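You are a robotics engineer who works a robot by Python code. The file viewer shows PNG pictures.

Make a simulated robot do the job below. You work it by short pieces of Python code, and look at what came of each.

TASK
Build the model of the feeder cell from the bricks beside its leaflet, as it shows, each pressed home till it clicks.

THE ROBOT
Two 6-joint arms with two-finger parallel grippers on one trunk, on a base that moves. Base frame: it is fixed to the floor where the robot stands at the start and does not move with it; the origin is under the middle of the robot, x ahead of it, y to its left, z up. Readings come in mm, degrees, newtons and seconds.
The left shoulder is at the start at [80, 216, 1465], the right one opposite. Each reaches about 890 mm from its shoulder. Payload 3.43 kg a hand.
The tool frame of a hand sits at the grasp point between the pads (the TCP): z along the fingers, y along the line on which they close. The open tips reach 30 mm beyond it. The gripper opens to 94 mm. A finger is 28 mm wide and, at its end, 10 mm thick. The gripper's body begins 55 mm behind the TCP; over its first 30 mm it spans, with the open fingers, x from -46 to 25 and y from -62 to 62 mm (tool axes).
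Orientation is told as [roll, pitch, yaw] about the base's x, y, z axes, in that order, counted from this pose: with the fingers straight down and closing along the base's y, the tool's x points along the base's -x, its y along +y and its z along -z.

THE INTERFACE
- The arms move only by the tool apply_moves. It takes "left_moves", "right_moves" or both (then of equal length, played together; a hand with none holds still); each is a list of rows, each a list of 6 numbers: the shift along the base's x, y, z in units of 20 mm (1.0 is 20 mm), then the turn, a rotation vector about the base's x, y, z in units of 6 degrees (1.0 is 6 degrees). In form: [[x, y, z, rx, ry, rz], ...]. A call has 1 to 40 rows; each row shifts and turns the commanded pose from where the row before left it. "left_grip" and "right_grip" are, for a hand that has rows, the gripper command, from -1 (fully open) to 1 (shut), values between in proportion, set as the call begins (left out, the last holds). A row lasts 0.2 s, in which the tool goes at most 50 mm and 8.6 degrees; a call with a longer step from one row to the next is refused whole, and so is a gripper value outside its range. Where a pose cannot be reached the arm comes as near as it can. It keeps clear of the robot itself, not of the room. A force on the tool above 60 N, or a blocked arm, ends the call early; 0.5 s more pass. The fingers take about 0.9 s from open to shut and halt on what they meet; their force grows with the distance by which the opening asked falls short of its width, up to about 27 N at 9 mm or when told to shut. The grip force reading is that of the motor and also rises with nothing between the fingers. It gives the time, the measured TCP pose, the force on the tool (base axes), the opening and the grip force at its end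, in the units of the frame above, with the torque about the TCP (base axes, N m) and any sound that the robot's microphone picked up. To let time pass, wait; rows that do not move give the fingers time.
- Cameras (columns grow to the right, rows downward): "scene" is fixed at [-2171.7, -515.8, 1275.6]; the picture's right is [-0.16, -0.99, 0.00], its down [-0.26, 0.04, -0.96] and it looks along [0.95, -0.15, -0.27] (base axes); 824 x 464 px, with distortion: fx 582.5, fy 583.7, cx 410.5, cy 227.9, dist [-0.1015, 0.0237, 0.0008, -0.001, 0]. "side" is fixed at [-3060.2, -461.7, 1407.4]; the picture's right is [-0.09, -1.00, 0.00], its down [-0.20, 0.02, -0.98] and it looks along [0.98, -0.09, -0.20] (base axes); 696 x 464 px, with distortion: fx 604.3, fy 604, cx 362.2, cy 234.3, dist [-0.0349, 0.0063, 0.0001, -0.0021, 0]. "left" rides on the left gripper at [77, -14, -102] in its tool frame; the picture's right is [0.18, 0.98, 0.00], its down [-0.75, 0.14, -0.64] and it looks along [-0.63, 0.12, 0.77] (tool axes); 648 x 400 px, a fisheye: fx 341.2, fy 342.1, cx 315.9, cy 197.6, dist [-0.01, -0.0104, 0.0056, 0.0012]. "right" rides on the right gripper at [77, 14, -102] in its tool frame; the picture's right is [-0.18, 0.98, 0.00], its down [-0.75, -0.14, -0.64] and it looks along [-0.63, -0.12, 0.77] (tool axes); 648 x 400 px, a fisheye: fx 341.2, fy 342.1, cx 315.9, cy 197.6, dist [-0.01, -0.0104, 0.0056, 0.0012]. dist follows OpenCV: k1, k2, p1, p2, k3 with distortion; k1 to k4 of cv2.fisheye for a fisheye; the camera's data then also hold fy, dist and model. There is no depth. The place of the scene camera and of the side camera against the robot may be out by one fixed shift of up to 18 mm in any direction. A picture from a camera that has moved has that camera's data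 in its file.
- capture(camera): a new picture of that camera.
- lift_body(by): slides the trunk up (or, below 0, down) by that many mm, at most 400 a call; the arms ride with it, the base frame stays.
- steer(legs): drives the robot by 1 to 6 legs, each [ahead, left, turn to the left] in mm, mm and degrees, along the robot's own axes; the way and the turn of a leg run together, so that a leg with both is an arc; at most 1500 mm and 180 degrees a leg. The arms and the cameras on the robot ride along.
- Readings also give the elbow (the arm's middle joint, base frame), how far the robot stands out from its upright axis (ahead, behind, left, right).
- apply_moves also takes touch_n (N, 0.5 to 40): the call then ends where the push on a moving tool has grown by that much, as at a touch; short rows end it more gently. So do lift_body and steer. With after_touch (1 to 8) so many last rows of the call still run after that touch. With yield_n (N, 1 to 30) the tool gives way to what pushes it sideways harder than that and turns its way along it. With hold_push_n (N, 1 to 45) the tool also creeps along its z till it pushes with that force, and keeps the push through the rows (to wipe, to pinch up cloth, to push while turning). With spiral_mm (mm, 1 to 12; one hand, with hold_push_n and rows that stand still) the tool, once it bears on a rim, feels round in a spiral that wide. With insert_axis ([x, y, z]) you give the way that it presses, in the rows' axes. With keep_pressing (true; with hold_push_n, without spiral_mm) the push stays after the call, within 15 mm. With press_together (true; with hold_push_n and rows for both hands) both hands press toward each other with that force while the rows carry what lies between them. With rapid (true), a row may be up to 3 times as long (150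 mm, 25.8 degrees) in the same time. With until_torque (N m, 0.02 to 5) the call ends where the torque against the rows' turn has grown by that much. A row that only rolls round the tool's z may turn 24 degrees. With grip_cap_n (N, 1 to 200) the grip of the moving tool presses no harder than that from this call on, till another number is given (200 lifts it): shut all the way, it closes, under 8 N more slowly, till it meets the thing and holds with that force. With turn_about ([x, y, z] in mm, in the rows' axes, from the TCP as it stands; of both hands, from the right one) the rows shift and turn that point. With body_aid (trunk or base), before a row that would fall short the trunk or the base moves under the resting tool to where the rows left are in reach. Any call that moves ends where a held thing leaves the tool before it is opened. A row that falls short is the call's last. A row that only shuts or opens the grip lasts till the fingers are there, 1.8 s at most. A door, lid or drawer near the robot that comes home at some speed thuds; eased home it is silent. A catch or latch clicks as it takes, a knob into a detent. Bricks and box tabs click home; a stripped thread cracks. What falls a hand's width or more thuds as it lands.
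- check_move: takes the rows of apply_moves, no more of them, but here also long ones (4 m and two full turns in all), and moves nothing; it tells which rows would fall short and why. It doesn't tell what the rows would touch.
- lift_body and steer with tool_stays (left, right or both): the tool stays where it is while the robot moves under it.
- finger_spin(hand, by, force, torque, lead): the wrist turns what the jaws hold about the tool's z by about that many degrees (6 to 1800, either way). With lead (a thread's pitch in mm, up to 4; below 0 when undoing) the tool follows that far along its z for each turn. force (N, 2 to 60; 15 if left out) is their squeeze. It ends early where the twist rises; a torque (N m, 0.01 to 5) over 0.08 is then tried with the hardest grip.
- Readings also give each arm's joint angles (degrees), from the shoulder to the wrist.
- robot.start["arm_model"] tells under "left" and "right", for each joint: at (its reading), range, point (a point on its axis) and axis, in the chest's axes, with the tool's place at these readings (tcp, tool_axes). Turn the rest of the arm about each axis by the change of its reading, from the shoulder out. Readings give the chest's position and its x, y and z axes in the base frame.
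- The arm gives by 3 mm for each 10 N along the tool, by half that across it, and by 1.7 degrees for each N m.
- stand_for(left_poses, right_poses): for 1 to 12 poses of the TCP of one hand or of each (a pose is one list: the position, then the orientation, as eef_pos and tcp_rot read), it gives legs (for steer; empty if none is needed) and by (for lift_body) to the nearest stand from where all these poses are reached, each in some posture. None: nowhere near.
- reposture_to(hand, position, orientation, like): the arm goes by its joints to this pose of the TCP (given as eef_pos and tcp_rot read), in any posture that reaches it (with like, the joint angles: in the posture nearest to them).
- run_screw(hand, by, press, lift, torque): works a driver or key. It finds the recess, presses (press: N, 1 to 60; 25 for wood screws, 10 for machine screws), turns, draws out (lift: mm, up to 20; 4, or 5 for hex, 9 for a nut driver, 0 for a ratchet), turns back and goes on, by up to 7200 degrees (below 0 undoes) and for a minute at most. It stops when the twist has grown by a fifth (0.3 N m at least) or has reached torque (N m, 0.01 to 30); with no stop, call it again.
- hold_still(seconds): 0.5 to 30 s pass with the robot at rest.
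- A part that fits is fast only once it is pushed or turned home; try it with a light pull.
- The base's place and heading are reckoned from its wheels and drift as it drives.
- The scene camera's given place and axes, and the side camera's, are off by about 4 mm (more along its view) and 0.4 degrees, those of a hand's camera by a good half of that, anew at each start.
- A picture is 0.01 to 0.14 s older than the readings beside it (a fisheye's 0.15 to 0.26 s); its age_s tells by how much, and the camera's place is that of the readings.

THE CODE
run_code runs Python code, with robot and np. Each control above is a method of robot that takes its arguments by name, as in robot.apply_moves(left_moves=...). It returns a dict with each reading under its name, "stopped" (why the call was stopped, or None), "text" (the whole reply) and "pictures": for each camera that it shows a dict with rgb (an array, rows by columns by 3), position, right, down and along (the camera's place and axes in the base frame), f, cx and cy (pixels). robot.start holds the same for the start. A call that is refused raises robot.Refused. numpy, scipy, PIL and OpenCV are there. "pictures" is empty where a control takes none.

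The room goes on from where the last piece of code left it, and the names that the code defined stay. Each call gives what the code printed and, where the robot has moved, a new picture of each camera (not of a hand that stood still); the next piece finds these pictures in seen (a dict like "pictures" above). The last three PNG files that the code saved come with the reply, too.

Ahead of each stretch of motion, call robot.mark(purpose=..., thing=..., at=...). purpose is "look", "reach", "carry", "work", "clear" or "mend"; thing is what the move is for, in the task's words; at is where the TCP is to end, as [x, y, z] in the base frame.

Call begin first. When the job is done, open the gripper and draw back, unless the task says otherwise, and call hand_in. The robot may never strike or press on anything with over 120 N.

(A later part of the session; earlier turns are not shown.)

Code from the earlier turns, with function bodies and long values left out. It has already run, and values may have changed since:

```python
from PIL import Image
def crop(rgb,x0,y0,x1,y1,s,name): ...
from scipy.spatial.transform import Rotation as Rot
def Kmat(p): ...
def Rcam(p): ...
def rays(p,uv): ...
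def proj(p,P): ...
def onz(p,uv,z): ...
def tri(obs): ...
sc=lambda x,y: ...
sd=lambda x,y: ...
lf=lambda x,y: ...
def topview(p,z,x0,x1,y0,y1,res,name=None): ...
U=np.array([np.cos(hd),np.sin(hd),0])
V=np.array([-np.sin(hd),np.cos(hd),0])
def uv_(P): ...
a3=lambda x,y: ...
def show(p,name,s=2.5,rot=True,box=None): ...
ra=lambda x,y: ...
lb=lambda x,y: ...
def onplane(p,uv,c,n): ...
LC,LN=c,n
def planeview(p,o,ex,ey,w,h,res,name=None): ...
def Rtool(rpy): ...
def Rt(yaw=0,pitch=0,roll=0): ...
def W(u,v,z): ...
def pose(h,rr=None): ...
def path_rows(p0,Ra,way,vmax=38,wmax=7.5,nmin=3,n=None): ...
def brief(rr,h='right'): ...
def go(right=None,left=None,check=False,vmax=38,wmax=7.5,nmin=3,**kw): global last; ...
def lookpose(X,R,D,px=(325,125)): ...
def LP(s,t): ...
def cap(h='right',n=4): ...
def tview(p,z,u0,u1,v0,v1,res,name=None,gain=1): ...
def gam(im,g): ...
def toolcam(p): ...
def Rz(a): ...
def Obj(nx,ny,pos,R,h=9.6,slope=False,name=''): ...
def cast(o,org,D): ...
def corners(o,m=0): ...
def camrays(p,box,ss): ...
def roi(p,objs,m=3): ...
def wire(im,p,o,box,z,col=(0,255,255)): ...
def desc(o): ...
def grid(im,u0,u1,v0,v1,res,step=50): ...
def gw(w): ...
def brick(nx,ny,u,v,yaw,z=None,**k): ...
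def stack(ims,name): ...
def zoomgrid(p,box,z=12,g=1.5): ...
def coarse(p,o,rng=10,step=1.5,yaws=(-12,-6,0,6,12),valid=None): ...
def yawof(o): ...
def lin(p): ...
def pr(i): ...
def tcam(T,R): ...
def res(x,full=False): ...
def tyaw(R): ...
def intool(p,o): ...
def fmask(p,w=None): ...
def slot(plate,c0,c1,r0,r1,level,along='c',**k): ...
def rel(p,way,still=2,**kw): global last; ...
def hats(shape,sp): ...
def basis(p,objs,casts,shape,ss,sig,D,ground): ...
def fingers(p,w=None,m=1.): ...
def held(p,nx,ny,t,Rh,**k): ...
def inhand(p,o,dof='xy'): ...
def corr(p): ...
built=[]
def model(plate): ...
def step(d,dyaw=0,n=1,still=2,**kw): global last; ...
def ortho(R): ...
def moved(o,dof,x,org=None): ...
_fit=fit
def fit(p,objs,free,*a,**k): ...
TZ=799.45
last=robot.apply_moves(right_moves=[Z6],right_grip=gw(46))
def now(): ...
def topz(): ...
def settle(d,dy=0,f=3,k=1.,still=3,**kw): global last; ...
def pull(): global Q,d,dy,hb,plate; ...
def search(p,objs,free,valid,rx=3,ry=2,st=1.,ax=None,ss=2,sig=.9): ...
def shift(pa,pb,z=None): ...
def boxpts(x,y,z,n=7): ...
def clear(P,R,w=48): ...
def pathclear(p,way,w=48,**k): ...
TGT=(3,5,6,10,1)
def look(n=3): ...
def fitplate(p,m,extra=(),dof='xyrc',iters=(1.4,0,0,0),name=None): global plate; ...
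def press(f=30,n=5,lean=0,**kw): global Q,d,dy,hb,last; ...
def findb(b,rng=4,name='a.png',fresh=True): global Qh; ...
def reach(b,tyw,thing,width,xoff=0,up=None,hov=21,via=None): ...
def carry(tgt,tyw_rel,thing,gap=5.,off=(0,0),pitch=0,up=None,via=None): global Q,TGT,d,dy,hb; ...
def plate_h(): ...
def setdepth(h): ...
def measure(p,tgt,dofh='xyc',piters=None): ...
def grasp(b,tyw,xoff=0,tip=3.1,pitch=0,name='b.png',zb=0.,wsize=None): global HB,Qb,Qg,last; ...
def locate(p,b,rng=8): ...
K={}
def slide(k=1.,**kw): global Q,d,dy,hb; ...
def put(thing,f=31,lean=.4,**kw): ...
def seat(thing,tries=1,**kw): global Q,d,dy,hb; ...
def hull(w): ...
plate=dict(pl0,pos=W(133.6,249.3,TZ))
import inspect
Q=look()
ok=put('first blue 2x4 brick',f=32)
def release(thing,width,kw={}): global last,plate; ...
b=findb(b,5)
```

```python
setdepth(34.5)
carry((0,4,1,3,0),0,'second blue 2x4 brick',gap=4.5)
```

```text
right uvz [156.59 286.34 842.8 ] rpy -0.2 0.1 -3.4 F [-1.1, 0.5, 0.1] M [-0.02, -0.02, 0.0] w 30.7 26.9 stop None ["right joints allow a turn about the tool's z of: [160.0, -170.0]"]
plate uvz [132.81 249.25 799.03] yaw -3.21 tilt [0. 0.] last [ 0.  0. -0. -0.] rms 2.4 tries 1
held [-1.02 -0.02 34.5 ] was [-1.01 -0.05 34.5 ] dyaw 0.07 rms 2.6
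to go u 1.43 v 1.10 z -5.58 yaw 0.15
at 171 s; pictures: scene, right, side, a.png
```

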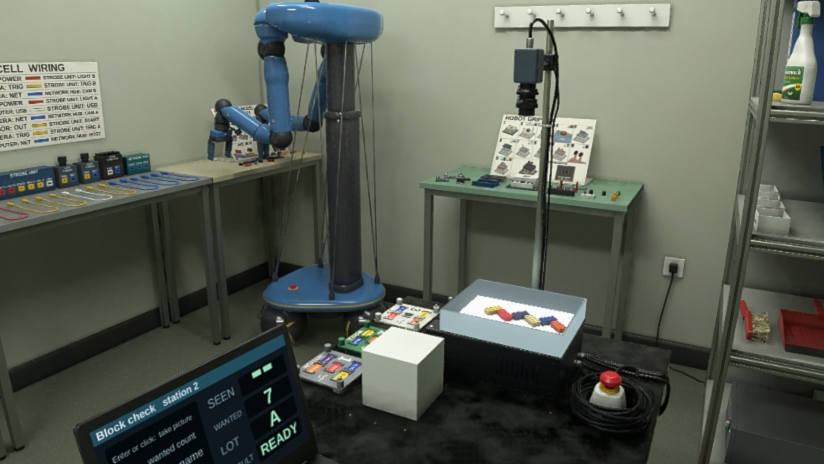

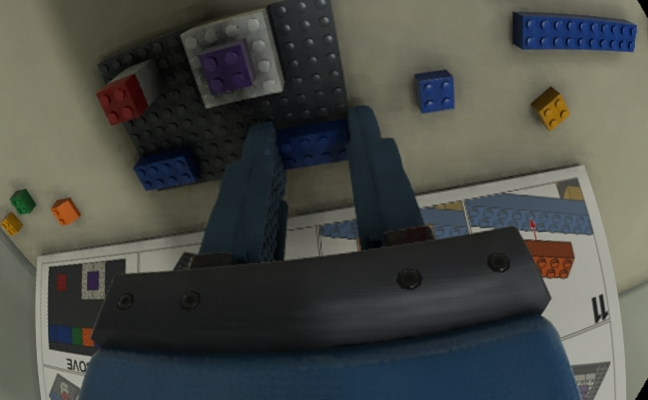

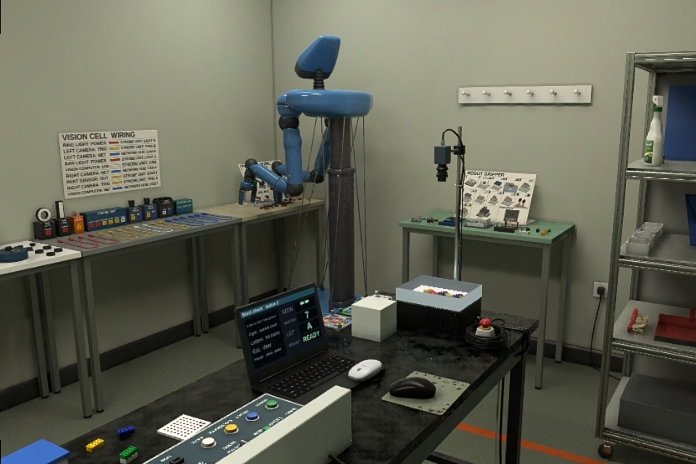

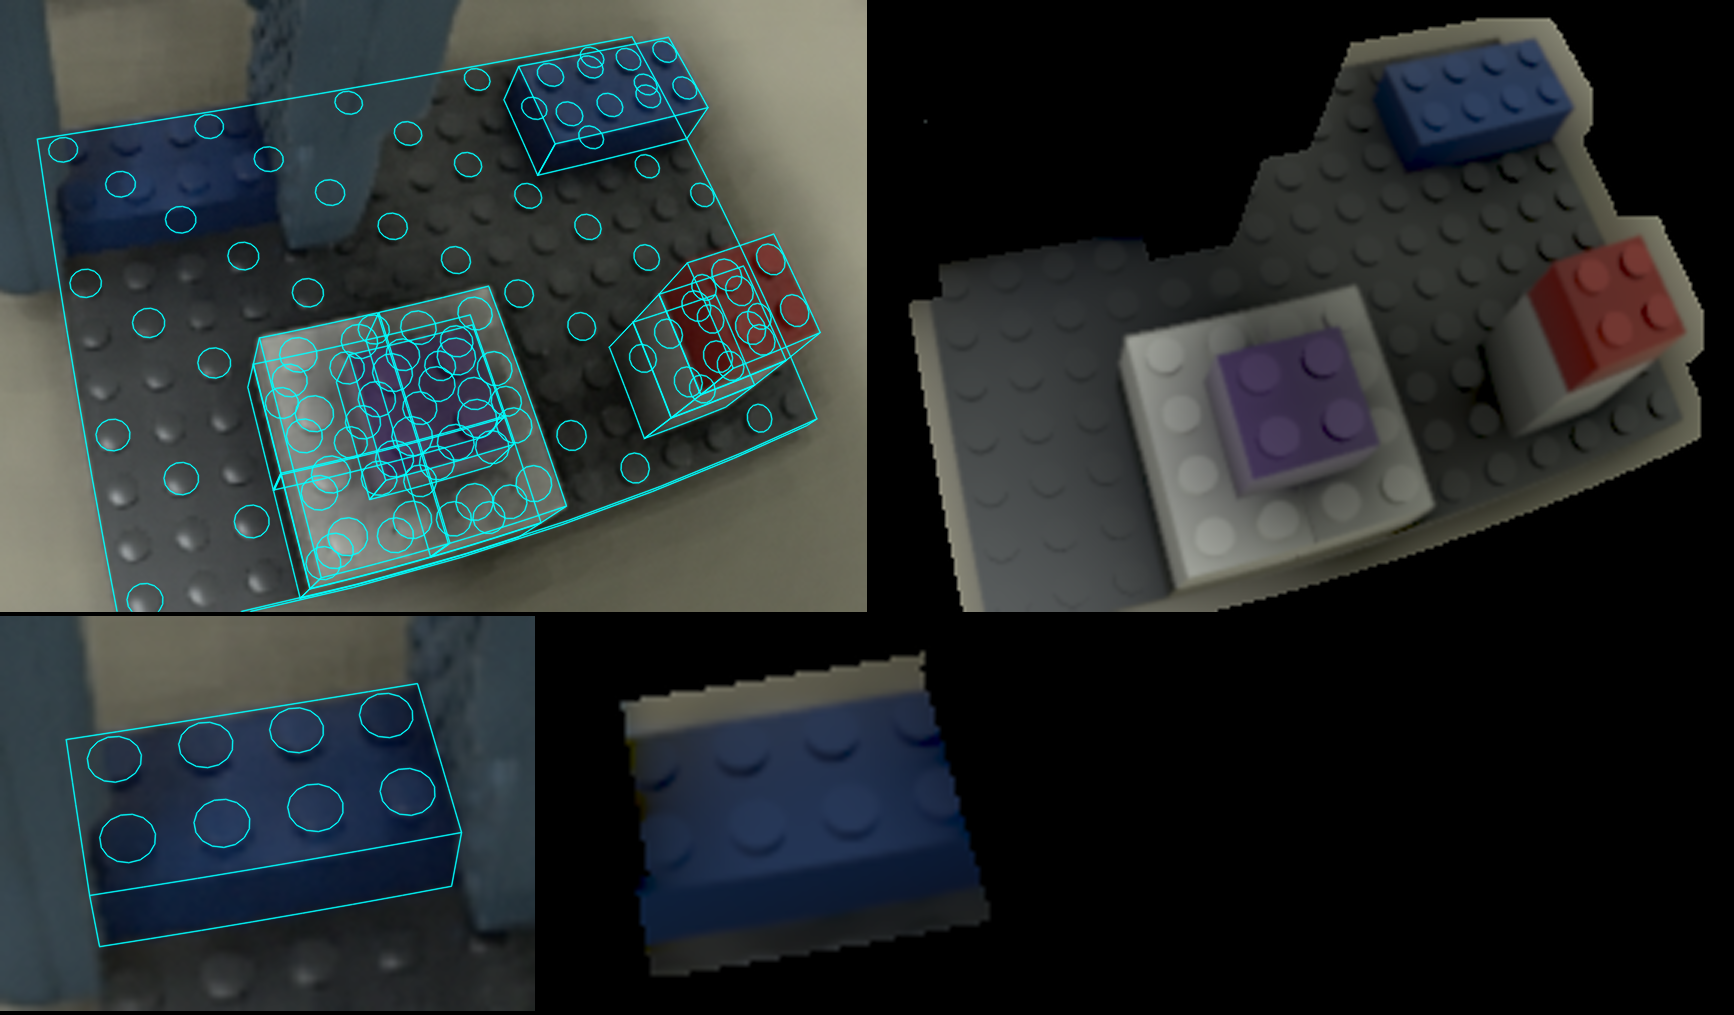

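```python
ok=put('second blue 2x4 brick',f=32); print(ok)
```

```text
right uvz [157.86 287.96 839.1 ] rpy -0.2 0.1 -3.4 F [-0.4, 0.0, 0.3] M [-0.02, -0.01, 0.01] w 30.7 26.9 stop None ["right joints allow a turn about the tool's z of: [160.0, -170.0]"]
right uvz [157.4  289.37 838.6 ] rpy -0.3 0.1 -3.4 F [-0.1, -1.6, 5.3] M [-0.06, 0.0, -0.01] w 30.7 26.8 stop None ["right joints allow a turn about the tool's z of: [160.0, -170.0]"]
plate uvz [132.69 249.27 799.97] yaw -3.10 tilt [0. 0.] last [ 0.01  0.   -0.01 -0.  ] rms 2.5 tries 1
held [-1.01 -0.03 34.5 ] was [-1.01 -0.05 34.5 ] dyaw 0.04 rms 2.4
to go u -0.21 v -0.53 z -1.06 yaw 0.21
right uvz [156.71 287.32 837.5 ] rpy -0.2 0.0 -3.4 F [0.4, 0.5, 5.5] M [-0.04, 0.01, -0.01] w 30.7 27.3 stop None ["right joints allow a turn about the tool's z of: [160.0, -170.0]"]
plate uvz [131.73 249.28 799.54] yaw -3.35 tilt [0. 0.] last [ 0.01 -0.01 -0.01 -0.01] rms 2.3 tries 1
held [-1.03 -0.02 34.5 ] was [-1.01 -0.05 34.5 ] dyaw 0.05 rms 2.2
to go u -0.32 v -0.01 z -0.78 yaw -0.04
right uvz [157.13 286.13 835.5 ] rpy -0.1 -0.2 -3.5 F [-1.3, -2.7, 29.9] M [-0.05, 0.0, 0.02] w 30.7 26.7 stop None ["right joints allow a turn about the tool's z of: [160.0, -170.0]", 'heard: click']
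right uvz [156.78 286.74 835.9 ] rpy 0.0 -0.2 -3.5 F [0.2, 1.3, 0.3] M [0.05, 0.01, -0.01] w 30.7 27.5 stop None ["right joints allow a turn about the tool's z of: [160.0, -170.0]"]
plate uvz [131.62 248.24 799.37] yaw -3.39 tilt [0. 0.] last [ 0.01 -0.01  0.01 -0.01] rms 2.3 tries 1
held [-1.48 -0.14 34.5 ] was [-1.01 -0.05 34.5 ] dyaw -0.11 rms 2.2
to go u -0.86 v 0.11 z 1.38 yaw 0.13
CLICK
True
at 176 s; pictures: scene, right, side, a.png
```

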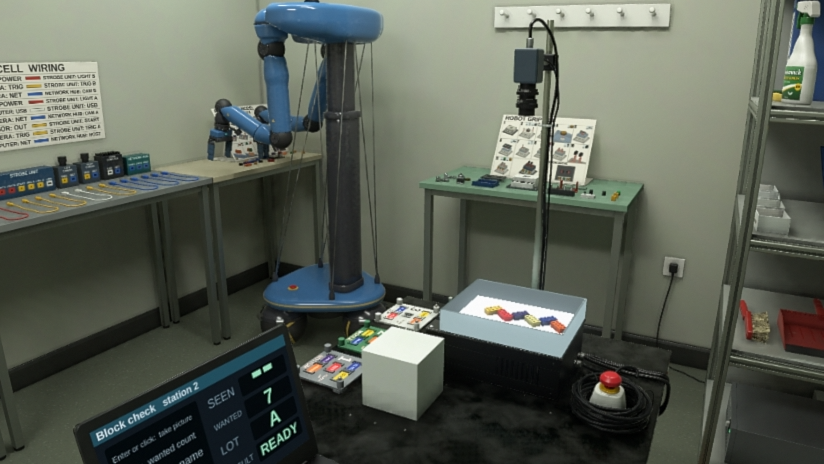

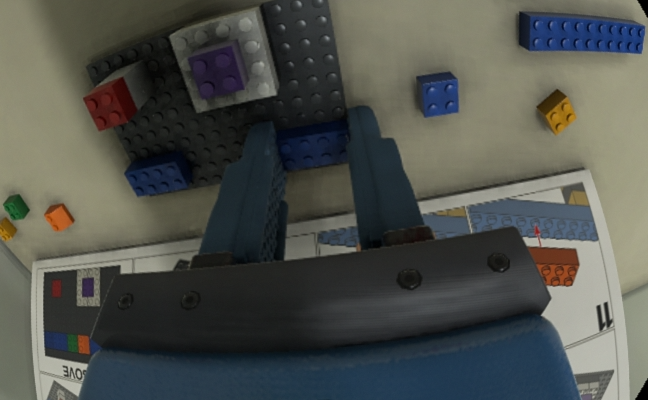

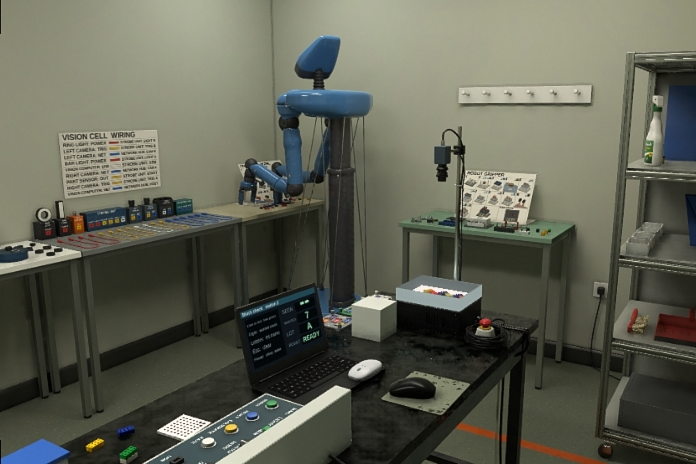

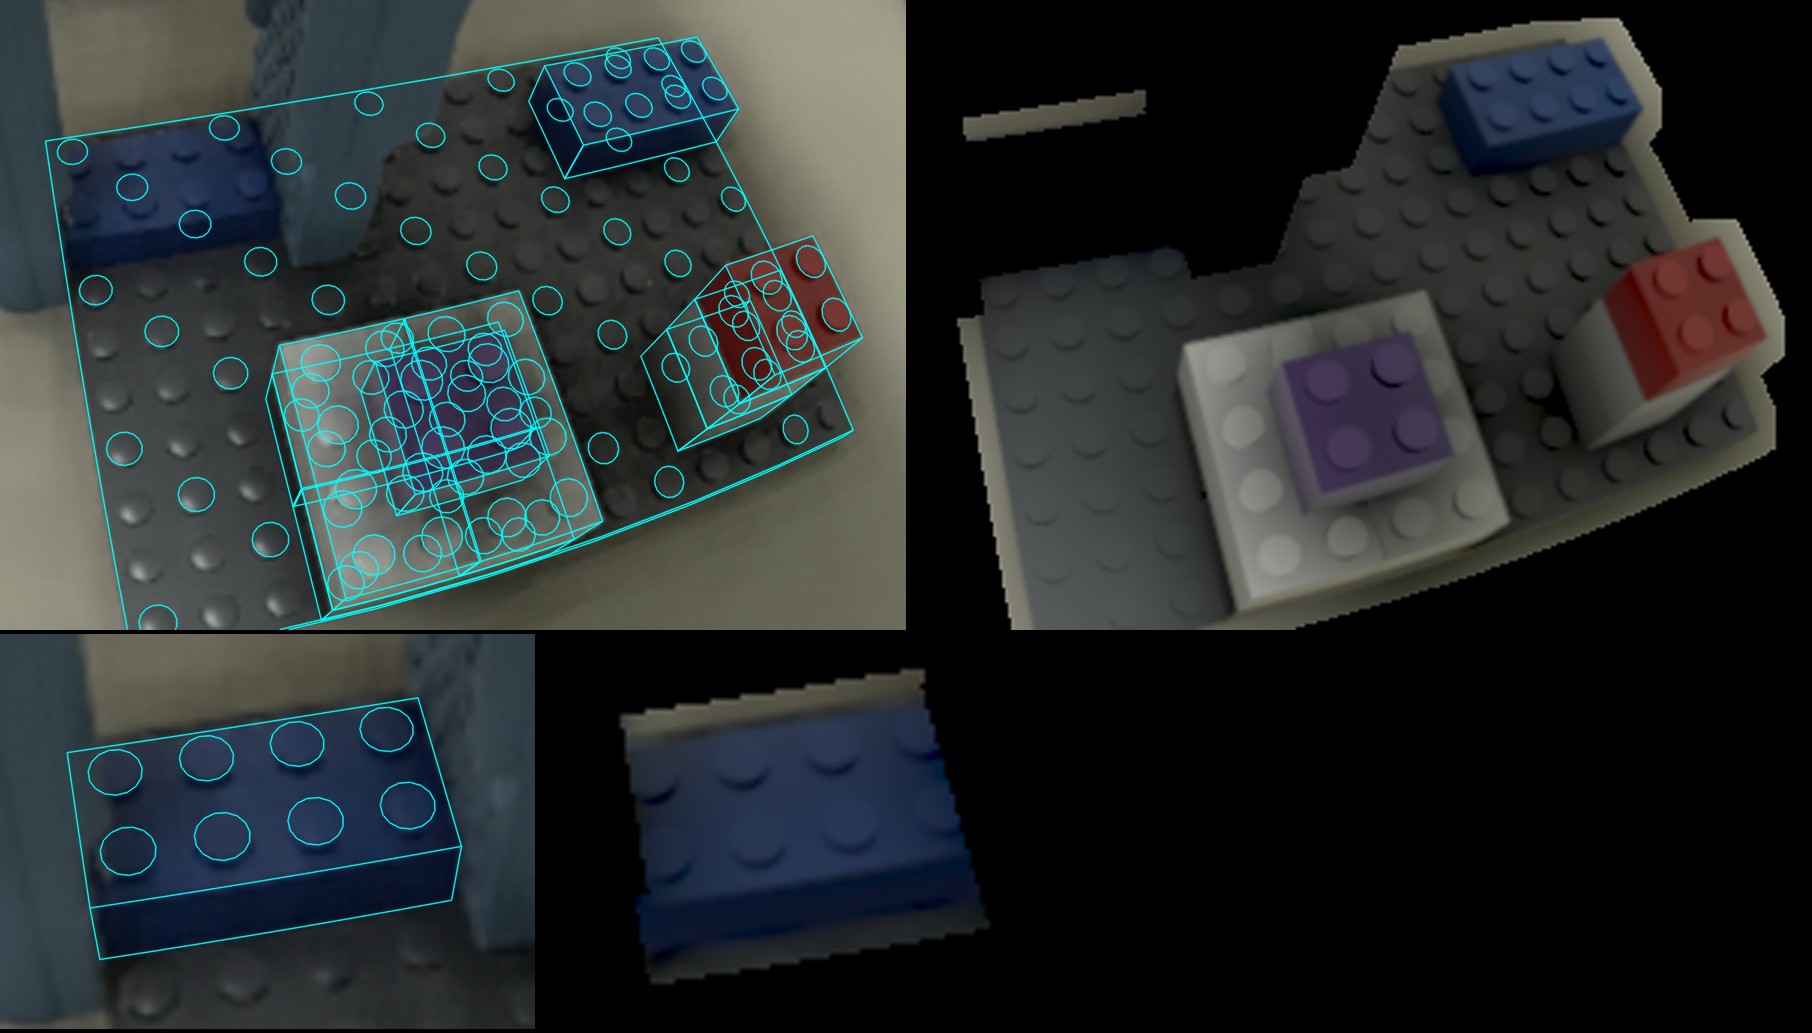

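```python
for k in K: print(k,desc(K[k]))
release('second blue 2x4 brick',40)
b=K['y4']
reach(b,yawof(b),'first yellow 2x2 brick',31,xoff=2)
b=findb(b,5)
```

```text
red uvz [ 15.15 114.96 799.45] yaw -12.91 tilt [0. 0.]
blueB uvz [ 32.3   63.18 799.45] yaw 17.52 tilt [0. 0.]
y1 uvz [ 92.66  33.97 799.45] yaw 3.39 tilt [0. 0.]
y2 uvz [160.43  24.87 799.45] yaw 5.75 tilt [0. 0.]
green uvz [145.71  66.44 799.45] yaw -6.70 tilt [0. 0.]
purple uvz [171.84 489.39 799.45] yaw 44.07 tilt [0. 0.]
k1 uvz [117.85 500.69 799.45] yaw -4.15 tilt [0. 0.]
orange uvz [ 73.31 499.89 799.45] yaw -10.77 tilt [0. 0.]
y3 uvz [ 76.43 441.23 799.45] yaw 43.34 tilt [0. 0.]
y4 uvz [165.6  410.9  799.45] yaw 34.91 tilt [0. 0.]
blueA uvz [157.37 144.14 799.45] yaw 100.18 tilt [0. 0.]
slope uvz [164.77 107.99 799.45] yaw -3.88 tilt [0. 0.]
k2 uvz [ 91.67 385.29 799.45] yaw 3.74 tilt [0. 0.]
beam uvz [124.31 427.16 799.45] yaw -2.38 tilt [0. 0.]
right uvz [156.62 286.62 836.5 ] rpy -0.1 -0.2 -3.5 F [0.2, -0.4, -0.2] M [-0.02, 0.0, 0.01] w 39.8 0.0 stop None ["right joints allow a turn about the tool's z of: [160.0, -170.0]"]
right uvz [166.02 412.31 852.7 ] rpy 0.2 0.1 35.3 F [-1.1, -1.0, 0.7] M [-0.02, -0.04, -0.07] w 32.2 4.7 stop None ["right joints allow a turn about the tool's z of: [190.0, -150.0]"]
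brick uvz [161.83 409.94 799.45] yaw 30.19 tilt [0. 0.] | free depth uvz [161.49 409.79 800.15] yaw 30.24 tilt [0. 0.] rms 1.9 tp [166.5  412.73 853.13]
at 179 s; pictures: scene, right, side, a.png
```

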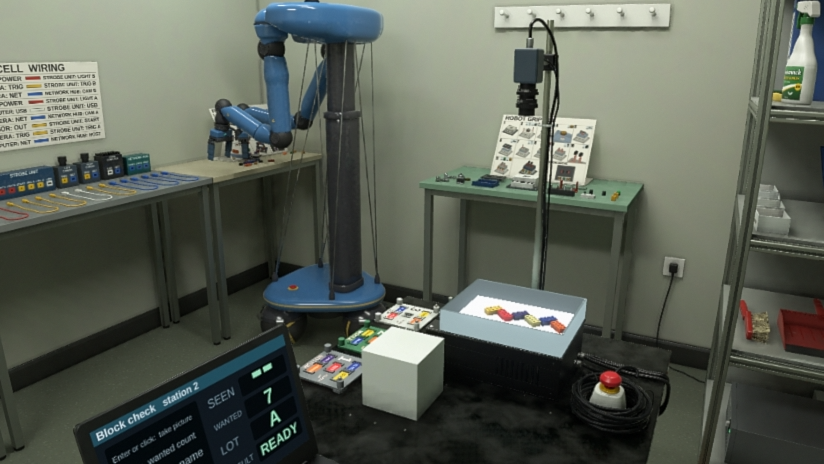

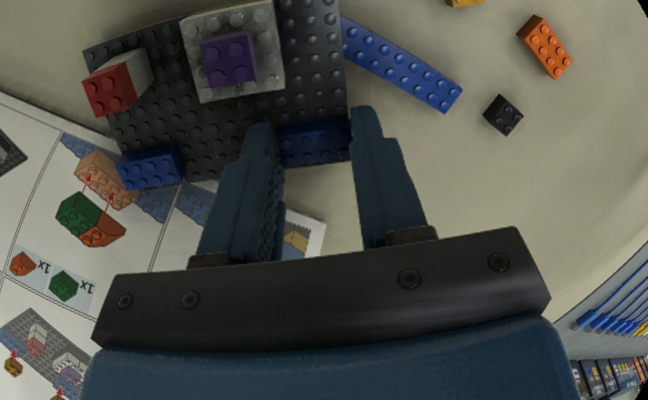

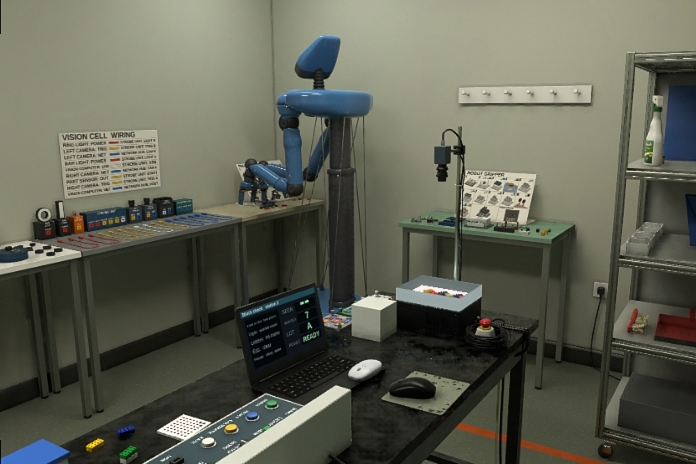

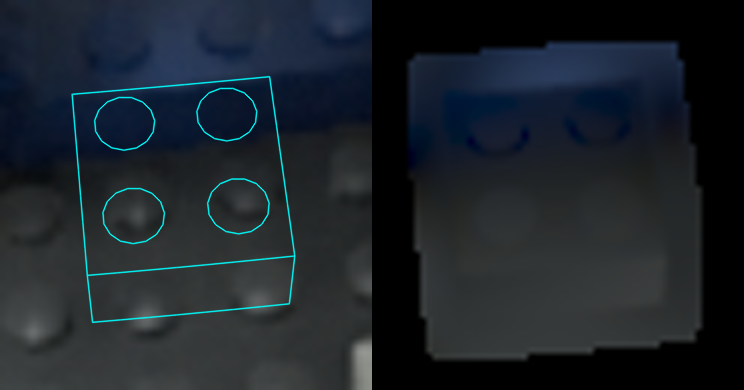

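```python
print(last['text'])
Qprev=Q; plate_home=dict(plate)
print('home',desc(plate_home))
```

```text
time: 179.4
left_eef_pos: [547.1, -126.4, 899.5]
left_tcp_rot: [0.1, -12.0, 52.4]
left_force: [0.0, 0.7, 0.2]
left_mean force: [0.29, -0.19, -0.41]
left_moment: [0.0, 0.01, 0.04]
left_gripper_width: 94.1
left_grasp_force: 0.1
left_joint angles: [6.1, -10.4, 0.0, 129.0, 1.2, -106.6, -5.0]
left_elbow: [362.7, -414.0, 980.5]
right_eef_pos: [875.3, -206.5, 852.7]
right_tcp_rot: [0.2, 0.1, 87.6]
right_force: [-1.1, -1.0, 0.7]
right_mean force: [-0.58, -0.36, 0.23]
right_moment: [-0.02, -0.04, -0.07]
right_gripper_width: 32.2
right_grasp_force: 4.7
right_joint angles: [-18.7, 19.9, 0.0, 84.4, 0.2, -104.4, -17.0]
right_elbow: [773.0, -506.3, 1017.0]
right joints allow a turn about the tool's z of: [190.0, -150.0]
trunk travel left (down, up): [-676.0, 164.0]
robot x, y, heading: [498.8, -582.7, 51.8]
stands out: [578.0, 411.0, 366.0, 377.0]
chest position: [499.4, -583.6, 1344.4]
chest axes: [[0.6181, 0.7861, -0.0001], [-0.7861, 0.6181, -0.0001], [0.0, 0.0001, 1.0]]
home uvz [131.62 248.24 799.45] yaw -3.39 tilt [0. 0.]
at 179 s; pictures: none, as the robot has not moved
```

```python
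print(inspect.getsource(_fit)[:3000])
Qn=look(); m=fmask(Qn)
tP,RP=intool(Qprev,plate_home); print(tP)
pl=dict(plate_home,pos=Qn['tp']+Qn['tR']@(tP+[0,0,1.]),R=Qn['tR']@RP)
ms=model(pl); fr=list(range(len(ms)))
Image.fromarray(Qn['rgb']).resize((1944,1200),Image.LANCZOS).save('b.png')
```

```text
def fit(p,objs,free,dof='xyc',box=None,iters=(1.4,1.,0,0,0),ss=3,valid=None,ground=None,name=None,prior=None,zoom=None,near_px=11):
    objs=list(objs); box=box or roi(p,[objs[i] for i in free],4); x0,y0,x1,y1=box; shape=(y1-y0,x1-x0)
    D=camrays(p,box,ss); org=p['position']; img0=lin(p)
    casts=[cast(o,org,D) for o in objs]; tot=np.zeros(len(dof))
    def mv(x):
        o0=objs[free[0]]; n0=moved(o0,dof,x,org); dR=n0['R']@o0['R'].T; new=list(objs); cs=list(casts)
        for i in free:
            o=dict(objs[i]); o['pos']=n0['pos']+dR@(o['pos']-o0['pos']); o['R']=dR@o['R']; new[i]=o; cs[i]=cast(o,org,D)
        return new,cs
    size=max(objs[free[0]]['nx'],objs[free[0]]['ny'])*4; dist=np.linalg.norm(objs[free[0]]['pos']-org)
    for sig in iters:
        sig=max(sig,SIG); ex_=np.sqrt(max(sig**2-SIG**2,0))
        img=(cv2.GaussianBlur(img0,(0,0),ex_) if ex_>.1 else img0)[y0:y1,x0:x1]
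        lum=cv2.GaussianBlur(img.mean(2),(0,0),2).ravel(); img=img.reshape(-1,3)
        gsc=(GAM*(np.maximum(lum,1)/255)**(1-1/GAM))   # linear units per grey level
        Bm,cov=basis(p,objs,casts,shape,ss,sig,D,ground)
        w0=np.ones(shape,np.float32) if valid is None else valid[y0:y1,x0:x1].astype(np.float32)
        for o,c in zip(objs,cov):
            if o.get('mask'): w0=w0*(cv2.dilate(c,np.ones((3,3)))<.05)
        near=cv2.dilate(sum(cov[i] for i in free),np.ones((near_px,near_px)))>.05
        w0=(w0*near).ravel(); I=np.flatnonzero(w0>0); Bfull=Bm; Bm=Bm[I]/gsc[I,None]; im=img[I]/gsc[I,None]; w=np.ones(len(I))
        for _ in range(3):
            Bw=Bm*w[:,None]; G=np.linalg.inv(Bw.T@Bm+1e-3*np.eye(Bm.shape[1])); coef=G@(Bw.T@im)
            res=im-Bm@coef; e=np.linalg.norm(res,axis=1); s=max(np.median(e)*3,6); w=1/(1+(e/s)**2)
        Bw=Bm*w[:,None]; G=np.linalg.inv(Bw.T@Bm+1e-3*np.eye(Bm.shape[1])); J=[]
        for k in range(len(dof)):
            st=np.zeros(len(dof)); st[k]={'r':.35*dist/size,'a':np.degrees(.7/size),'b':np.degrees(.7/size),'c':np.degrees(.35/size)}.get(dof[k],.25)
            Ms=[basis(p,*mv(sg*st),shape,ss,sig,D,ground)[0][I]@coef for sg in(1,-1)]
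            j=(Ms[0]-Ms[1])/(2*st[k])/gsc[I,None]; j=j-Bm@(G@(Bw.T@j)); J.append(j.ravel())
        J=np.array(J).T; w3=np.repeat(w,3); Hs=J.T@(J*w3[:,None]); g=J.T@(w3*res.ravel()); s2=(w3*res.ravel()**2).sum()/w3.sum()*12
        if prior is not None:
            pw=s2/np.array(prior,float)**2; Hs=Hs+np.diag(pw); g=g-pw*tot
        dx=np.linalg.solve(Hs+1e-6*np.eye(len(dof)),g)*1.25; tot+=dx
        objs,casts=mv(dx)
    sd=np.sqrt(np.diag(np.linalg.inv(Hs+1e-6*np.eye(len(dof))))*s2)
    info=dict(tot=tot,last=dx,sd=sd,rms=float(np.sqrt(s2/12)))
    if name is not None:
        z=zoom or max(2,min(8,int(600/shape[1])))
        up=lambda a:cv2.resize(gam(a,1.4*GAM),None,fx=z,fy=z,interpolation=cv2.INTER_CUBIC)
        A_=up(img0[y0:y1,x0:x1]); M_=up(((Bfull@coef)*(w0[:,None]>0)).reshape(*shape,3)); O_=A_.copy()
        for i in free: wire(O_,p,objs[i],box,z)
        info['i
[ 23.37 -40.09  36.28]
at 179 s; pictures: b.png
```

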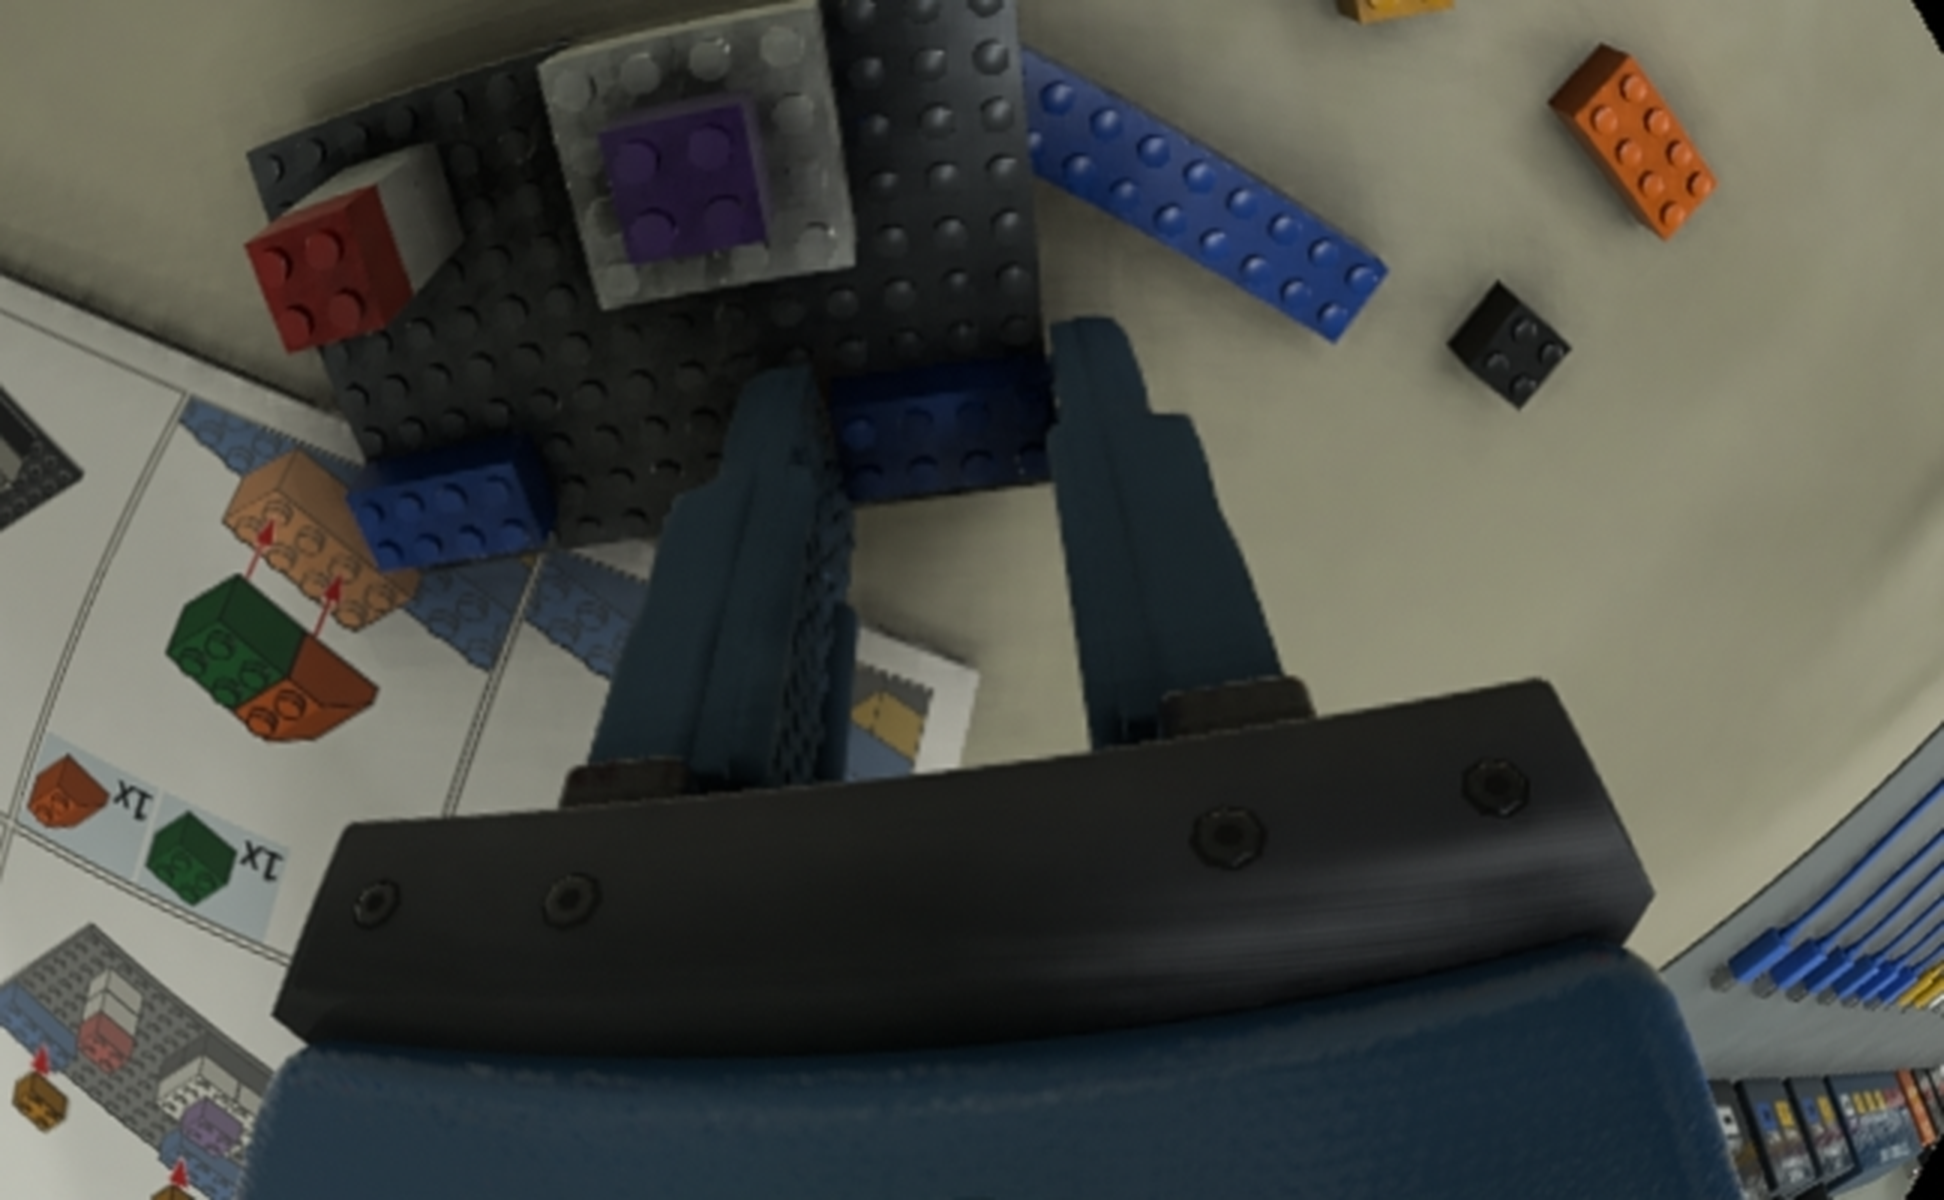

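```python
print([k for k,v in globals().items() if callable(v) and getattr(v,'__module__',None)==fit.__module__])
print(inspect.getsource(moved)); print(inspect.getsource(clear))
o,i=fit(Qn,ms,fr,'xyrabc',valid=m,iters=(4,3,2.5,2,1.8,1.4,1.2,0,0,0),ss=2,name='a.png',zoom=4)
print(desc(o[0]),i['last'],i['rms']); plh=o[0]
print(intool(Qn,plh))
```

```text
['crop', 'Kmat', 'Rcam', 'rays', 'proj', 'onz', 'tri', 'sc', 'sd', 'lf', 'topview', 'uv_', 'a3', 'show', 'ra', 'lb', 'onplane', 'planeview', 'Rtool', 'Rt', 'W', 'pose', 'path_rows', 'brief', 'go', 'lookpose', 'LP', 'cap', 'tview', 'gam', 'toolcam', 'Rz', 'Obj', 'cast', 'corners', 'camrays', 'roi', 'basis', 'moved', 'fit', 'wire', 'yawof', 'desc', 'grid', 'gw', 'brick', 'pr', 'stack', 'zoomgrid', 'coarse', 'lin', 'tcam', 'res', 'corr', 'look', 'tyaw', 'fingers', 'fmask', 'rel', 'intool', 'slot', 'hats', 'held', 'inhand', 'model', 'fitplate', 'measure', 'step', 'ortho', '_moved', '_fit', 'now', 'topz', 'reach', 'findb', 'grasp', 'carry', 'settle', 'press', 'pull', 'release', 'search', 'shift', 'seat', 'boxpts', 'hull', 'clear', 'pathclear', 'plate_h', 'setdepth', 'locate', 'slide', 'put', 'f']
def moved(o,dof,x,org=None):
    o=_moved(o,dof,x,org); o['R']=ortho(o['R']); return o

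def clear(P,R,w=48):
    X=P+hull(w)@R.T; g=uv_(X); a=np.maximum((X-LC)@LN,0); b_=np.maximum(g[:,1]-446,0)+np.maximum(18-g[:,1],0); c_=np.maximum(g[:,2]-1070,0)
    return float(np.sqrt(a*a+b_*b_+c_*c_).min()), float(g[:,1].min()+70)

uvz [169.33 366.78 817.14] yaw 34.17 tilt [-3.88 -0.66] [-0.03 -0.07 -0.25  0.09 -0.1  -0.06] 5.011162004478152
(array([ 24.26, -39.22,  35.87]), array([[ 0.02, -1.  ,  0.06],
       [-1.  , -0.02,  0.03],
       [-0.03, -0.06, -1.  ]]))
at 179 s; pictures: none, as the robot has not moved
```

```python
o,i=fit(Qn,o,fr,'xyrabc',valid=m,iters=(1.2,0,0,0,0),ss=2,name='',zoom=3); plh=o[0]
print(desc(o[0]),i['last'],i['rms'])
stack([i['img']],'c.png')
print(LC,uv_(LC),LN)
for nm,px in dict(corner=(978/3,672/3),foot1=(0,272/3),foot2=(330/3,410/3),foot3=(860/3,627/3)).items():
    print(nm,uv_(onz(Qn,[px],TZ)))
for nm,px in dict(corner=(587,169),c2=(33,260),f=(400,205)).items():
    print('prev',nm,uv_(onz(Qprev,[px],TZ)))
print(uv_(corners(plh)))
```

```text
uvz [168.28 366.42 818.07] yaw 33.14 tilt [-4.03  0.05] [-0.02 -0.16 -0.15 -0.15 -0.06 -0.23] 4.4838599288941134
[1039.34 -177.12  949.81] [[289.59 300.48 949.81]] [-0.53 -0.68  0.51]
corner [[230.14 449.89 799.45]]
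foot1 [[215.76 212.29 799.45]]
foot2 [[220.67 307.19 799.45]]
foot3 [[228.59 422.69 799.45]]
prev corner [[213.1  448.79 799.45]]
prev c2 [[201.76  16.95 799.45]]
prev f [[210.15 321.26 799.45]]
[[104.44 391.34 813.55]
 [165.51 297.8  817.94]
 [232.12 341.5  822.6 ]
 [171.05 435.05 818.21]
 [104.22 391.34 816.75]
 [165.29 297.8  821.13]
 [231.89 341.51 825.79]
 [170.82 435.05 821.4 ]]
at 179 s; pictures: c.png
```

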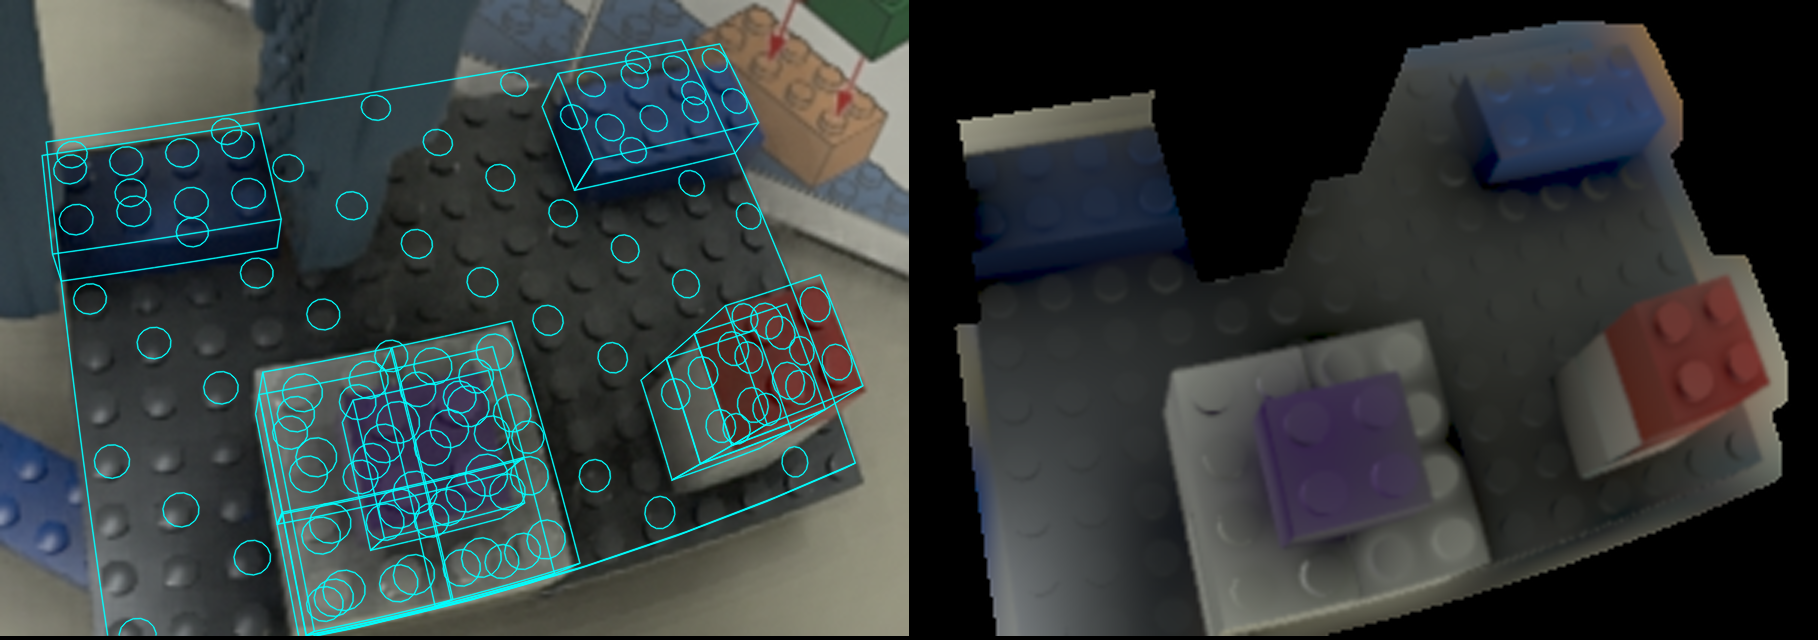

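```python
HOME=dict(plate_home,pos=W(132,245,TZ),R=Rz(-2.5-yawof(plate_home))@plate_home['R']); print(desc(HOME))
Rg=Rt(-2.5); G=HOME['pos']-Rg@(tP+[0,0,.7]); print(uv_(G))
p=now()
way=[(p['tp']+[0,0,14]-U*10,Rt(28)),(p['tp']+[0,0,22]-U*14-V*30,Rt(15)),(G+[0,0,34]+V*25,Rt(0)),(G+[0,0,22],Rg),(G+[0,0,7],Rg)]
print(pathclear(p,way,32,vmax=18))
rows=np.array(path_rows(p['tp'],p['tR'],way,vmax=18)); P=p['tp'].copy(); R=p['tR']
cp=(corners(plate_home)-Qprev['tp'])@Qprev['tR']
for r_ in rows:
    P=P+r_[:3]*20; R=Rot.from_rotvec(np.radians(r_[3:]*6)).as_matrix()@R; g=uv_(P+cp@R.T)
    print(uv_(P)[0].round(),'%.0f'%tyaw(R),'gap to old leaflet %.0f'%((212+.58*(g[:,2]-TZ)-g[:,0]).min()),'low %.0f'%(g[:,2].min()-TZ))
```

```text
uvz [132.   245.   799.45] yaw -2.50 tilt [0. 0.]
[[157.1  284.03 836.43]]
(array([ 23.25, 289.91]), 'every row is in reach')
[163. 412. 857.] 33 gap to old leaflet -5 low 21
[157. 409. 865.] 28 gap to old leaflet 13 low 29
[154. 395. 871.] 20 gap to old leaflet 30 low 35
[153. 377. 873.] 15 gap to old leaflet 40 low 37
[154. 359. 873.] 10 gap to old leaflet 46 low 37
[155. 341. 872.] 6 gap to old leaflet 51 low 36
[156. 323. 871.] 3 gap to old leaflet 55 low 35
[157. 305. 867.] -0 gap to old leaflet 57 low 32
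[157. 289. 860.] -2 gap to old leaflet 52 low 24
[157. 284. 849.] -2 gap to old leaflet 45 low 13
[157. 284. 843.] -2 gap to old leaflet 42 low 8
at 179 s; pictures: scene, side
```

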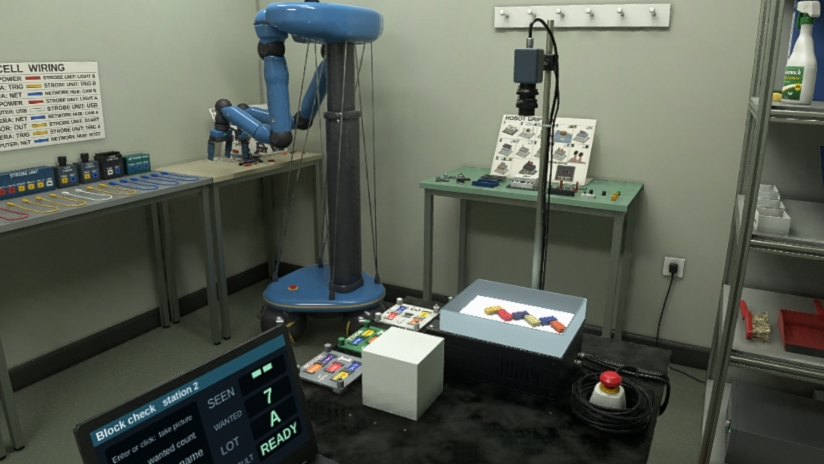

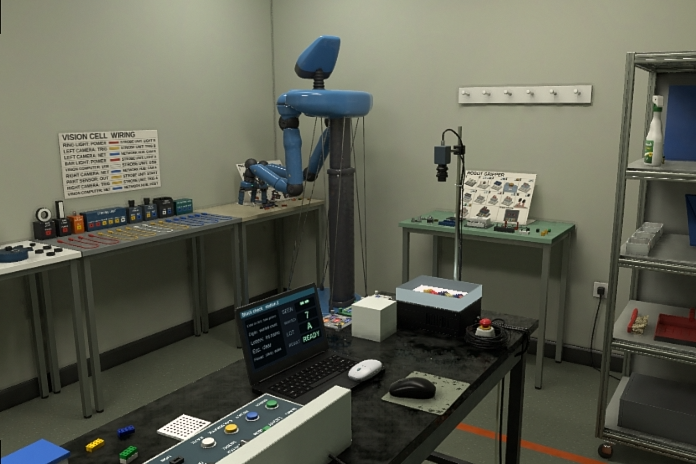

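```python
robot.mark(purpose='mend',thing='baseplate',at=G.round().tolist())
rel(p,way,vmax=18,right_grip=1.)
Qn=look(); m=fmask(Qn)
pl=dict(plate_home,pos=Qn['tp']+Qn['tR']@(tP+[0,0,.7]),R=Qn['tR']@RP)
ms=model(pl); fr=list(range(len(ms)))
o,i=fit(Qn,ms,fr,'xyrabc',valid=m,iters=(3,2.5,2,1.4,1.2,0,0,0),ss=2,name='',zoom=3); plh=o[0]
print(desc(o[0]),i['last'],i['rms']); stack([i['img']],'a.png'); print(uv_(corners(plh))[:4])
```

```text
right uvz [159.86 284.07 844.9 ] rpy -0.3 0.6 -2.5 F [-0.1, 1.5, 1.6] M [-0.13, 0.03, -0.03] w 30.9 26.9 stop None ["right joints allow a turn about the tool's z of: [160.0, -170.0]"]
uvz [133.55 244.76 807.47] yaw -3.31 tilt [ 1.06 -1.1 ] [-0.04 -0.01 -0.09  0.05  0.07 -0.1 ] 4.777502629697983
[[ 96.95 302.85 809.26]
 [ 90.5  191.26 807.24]
 [170.15 186.68 805.68]
 [176.61 298.27 807.69]]
at 182 s; pictures: scene, right, side, a.png
```

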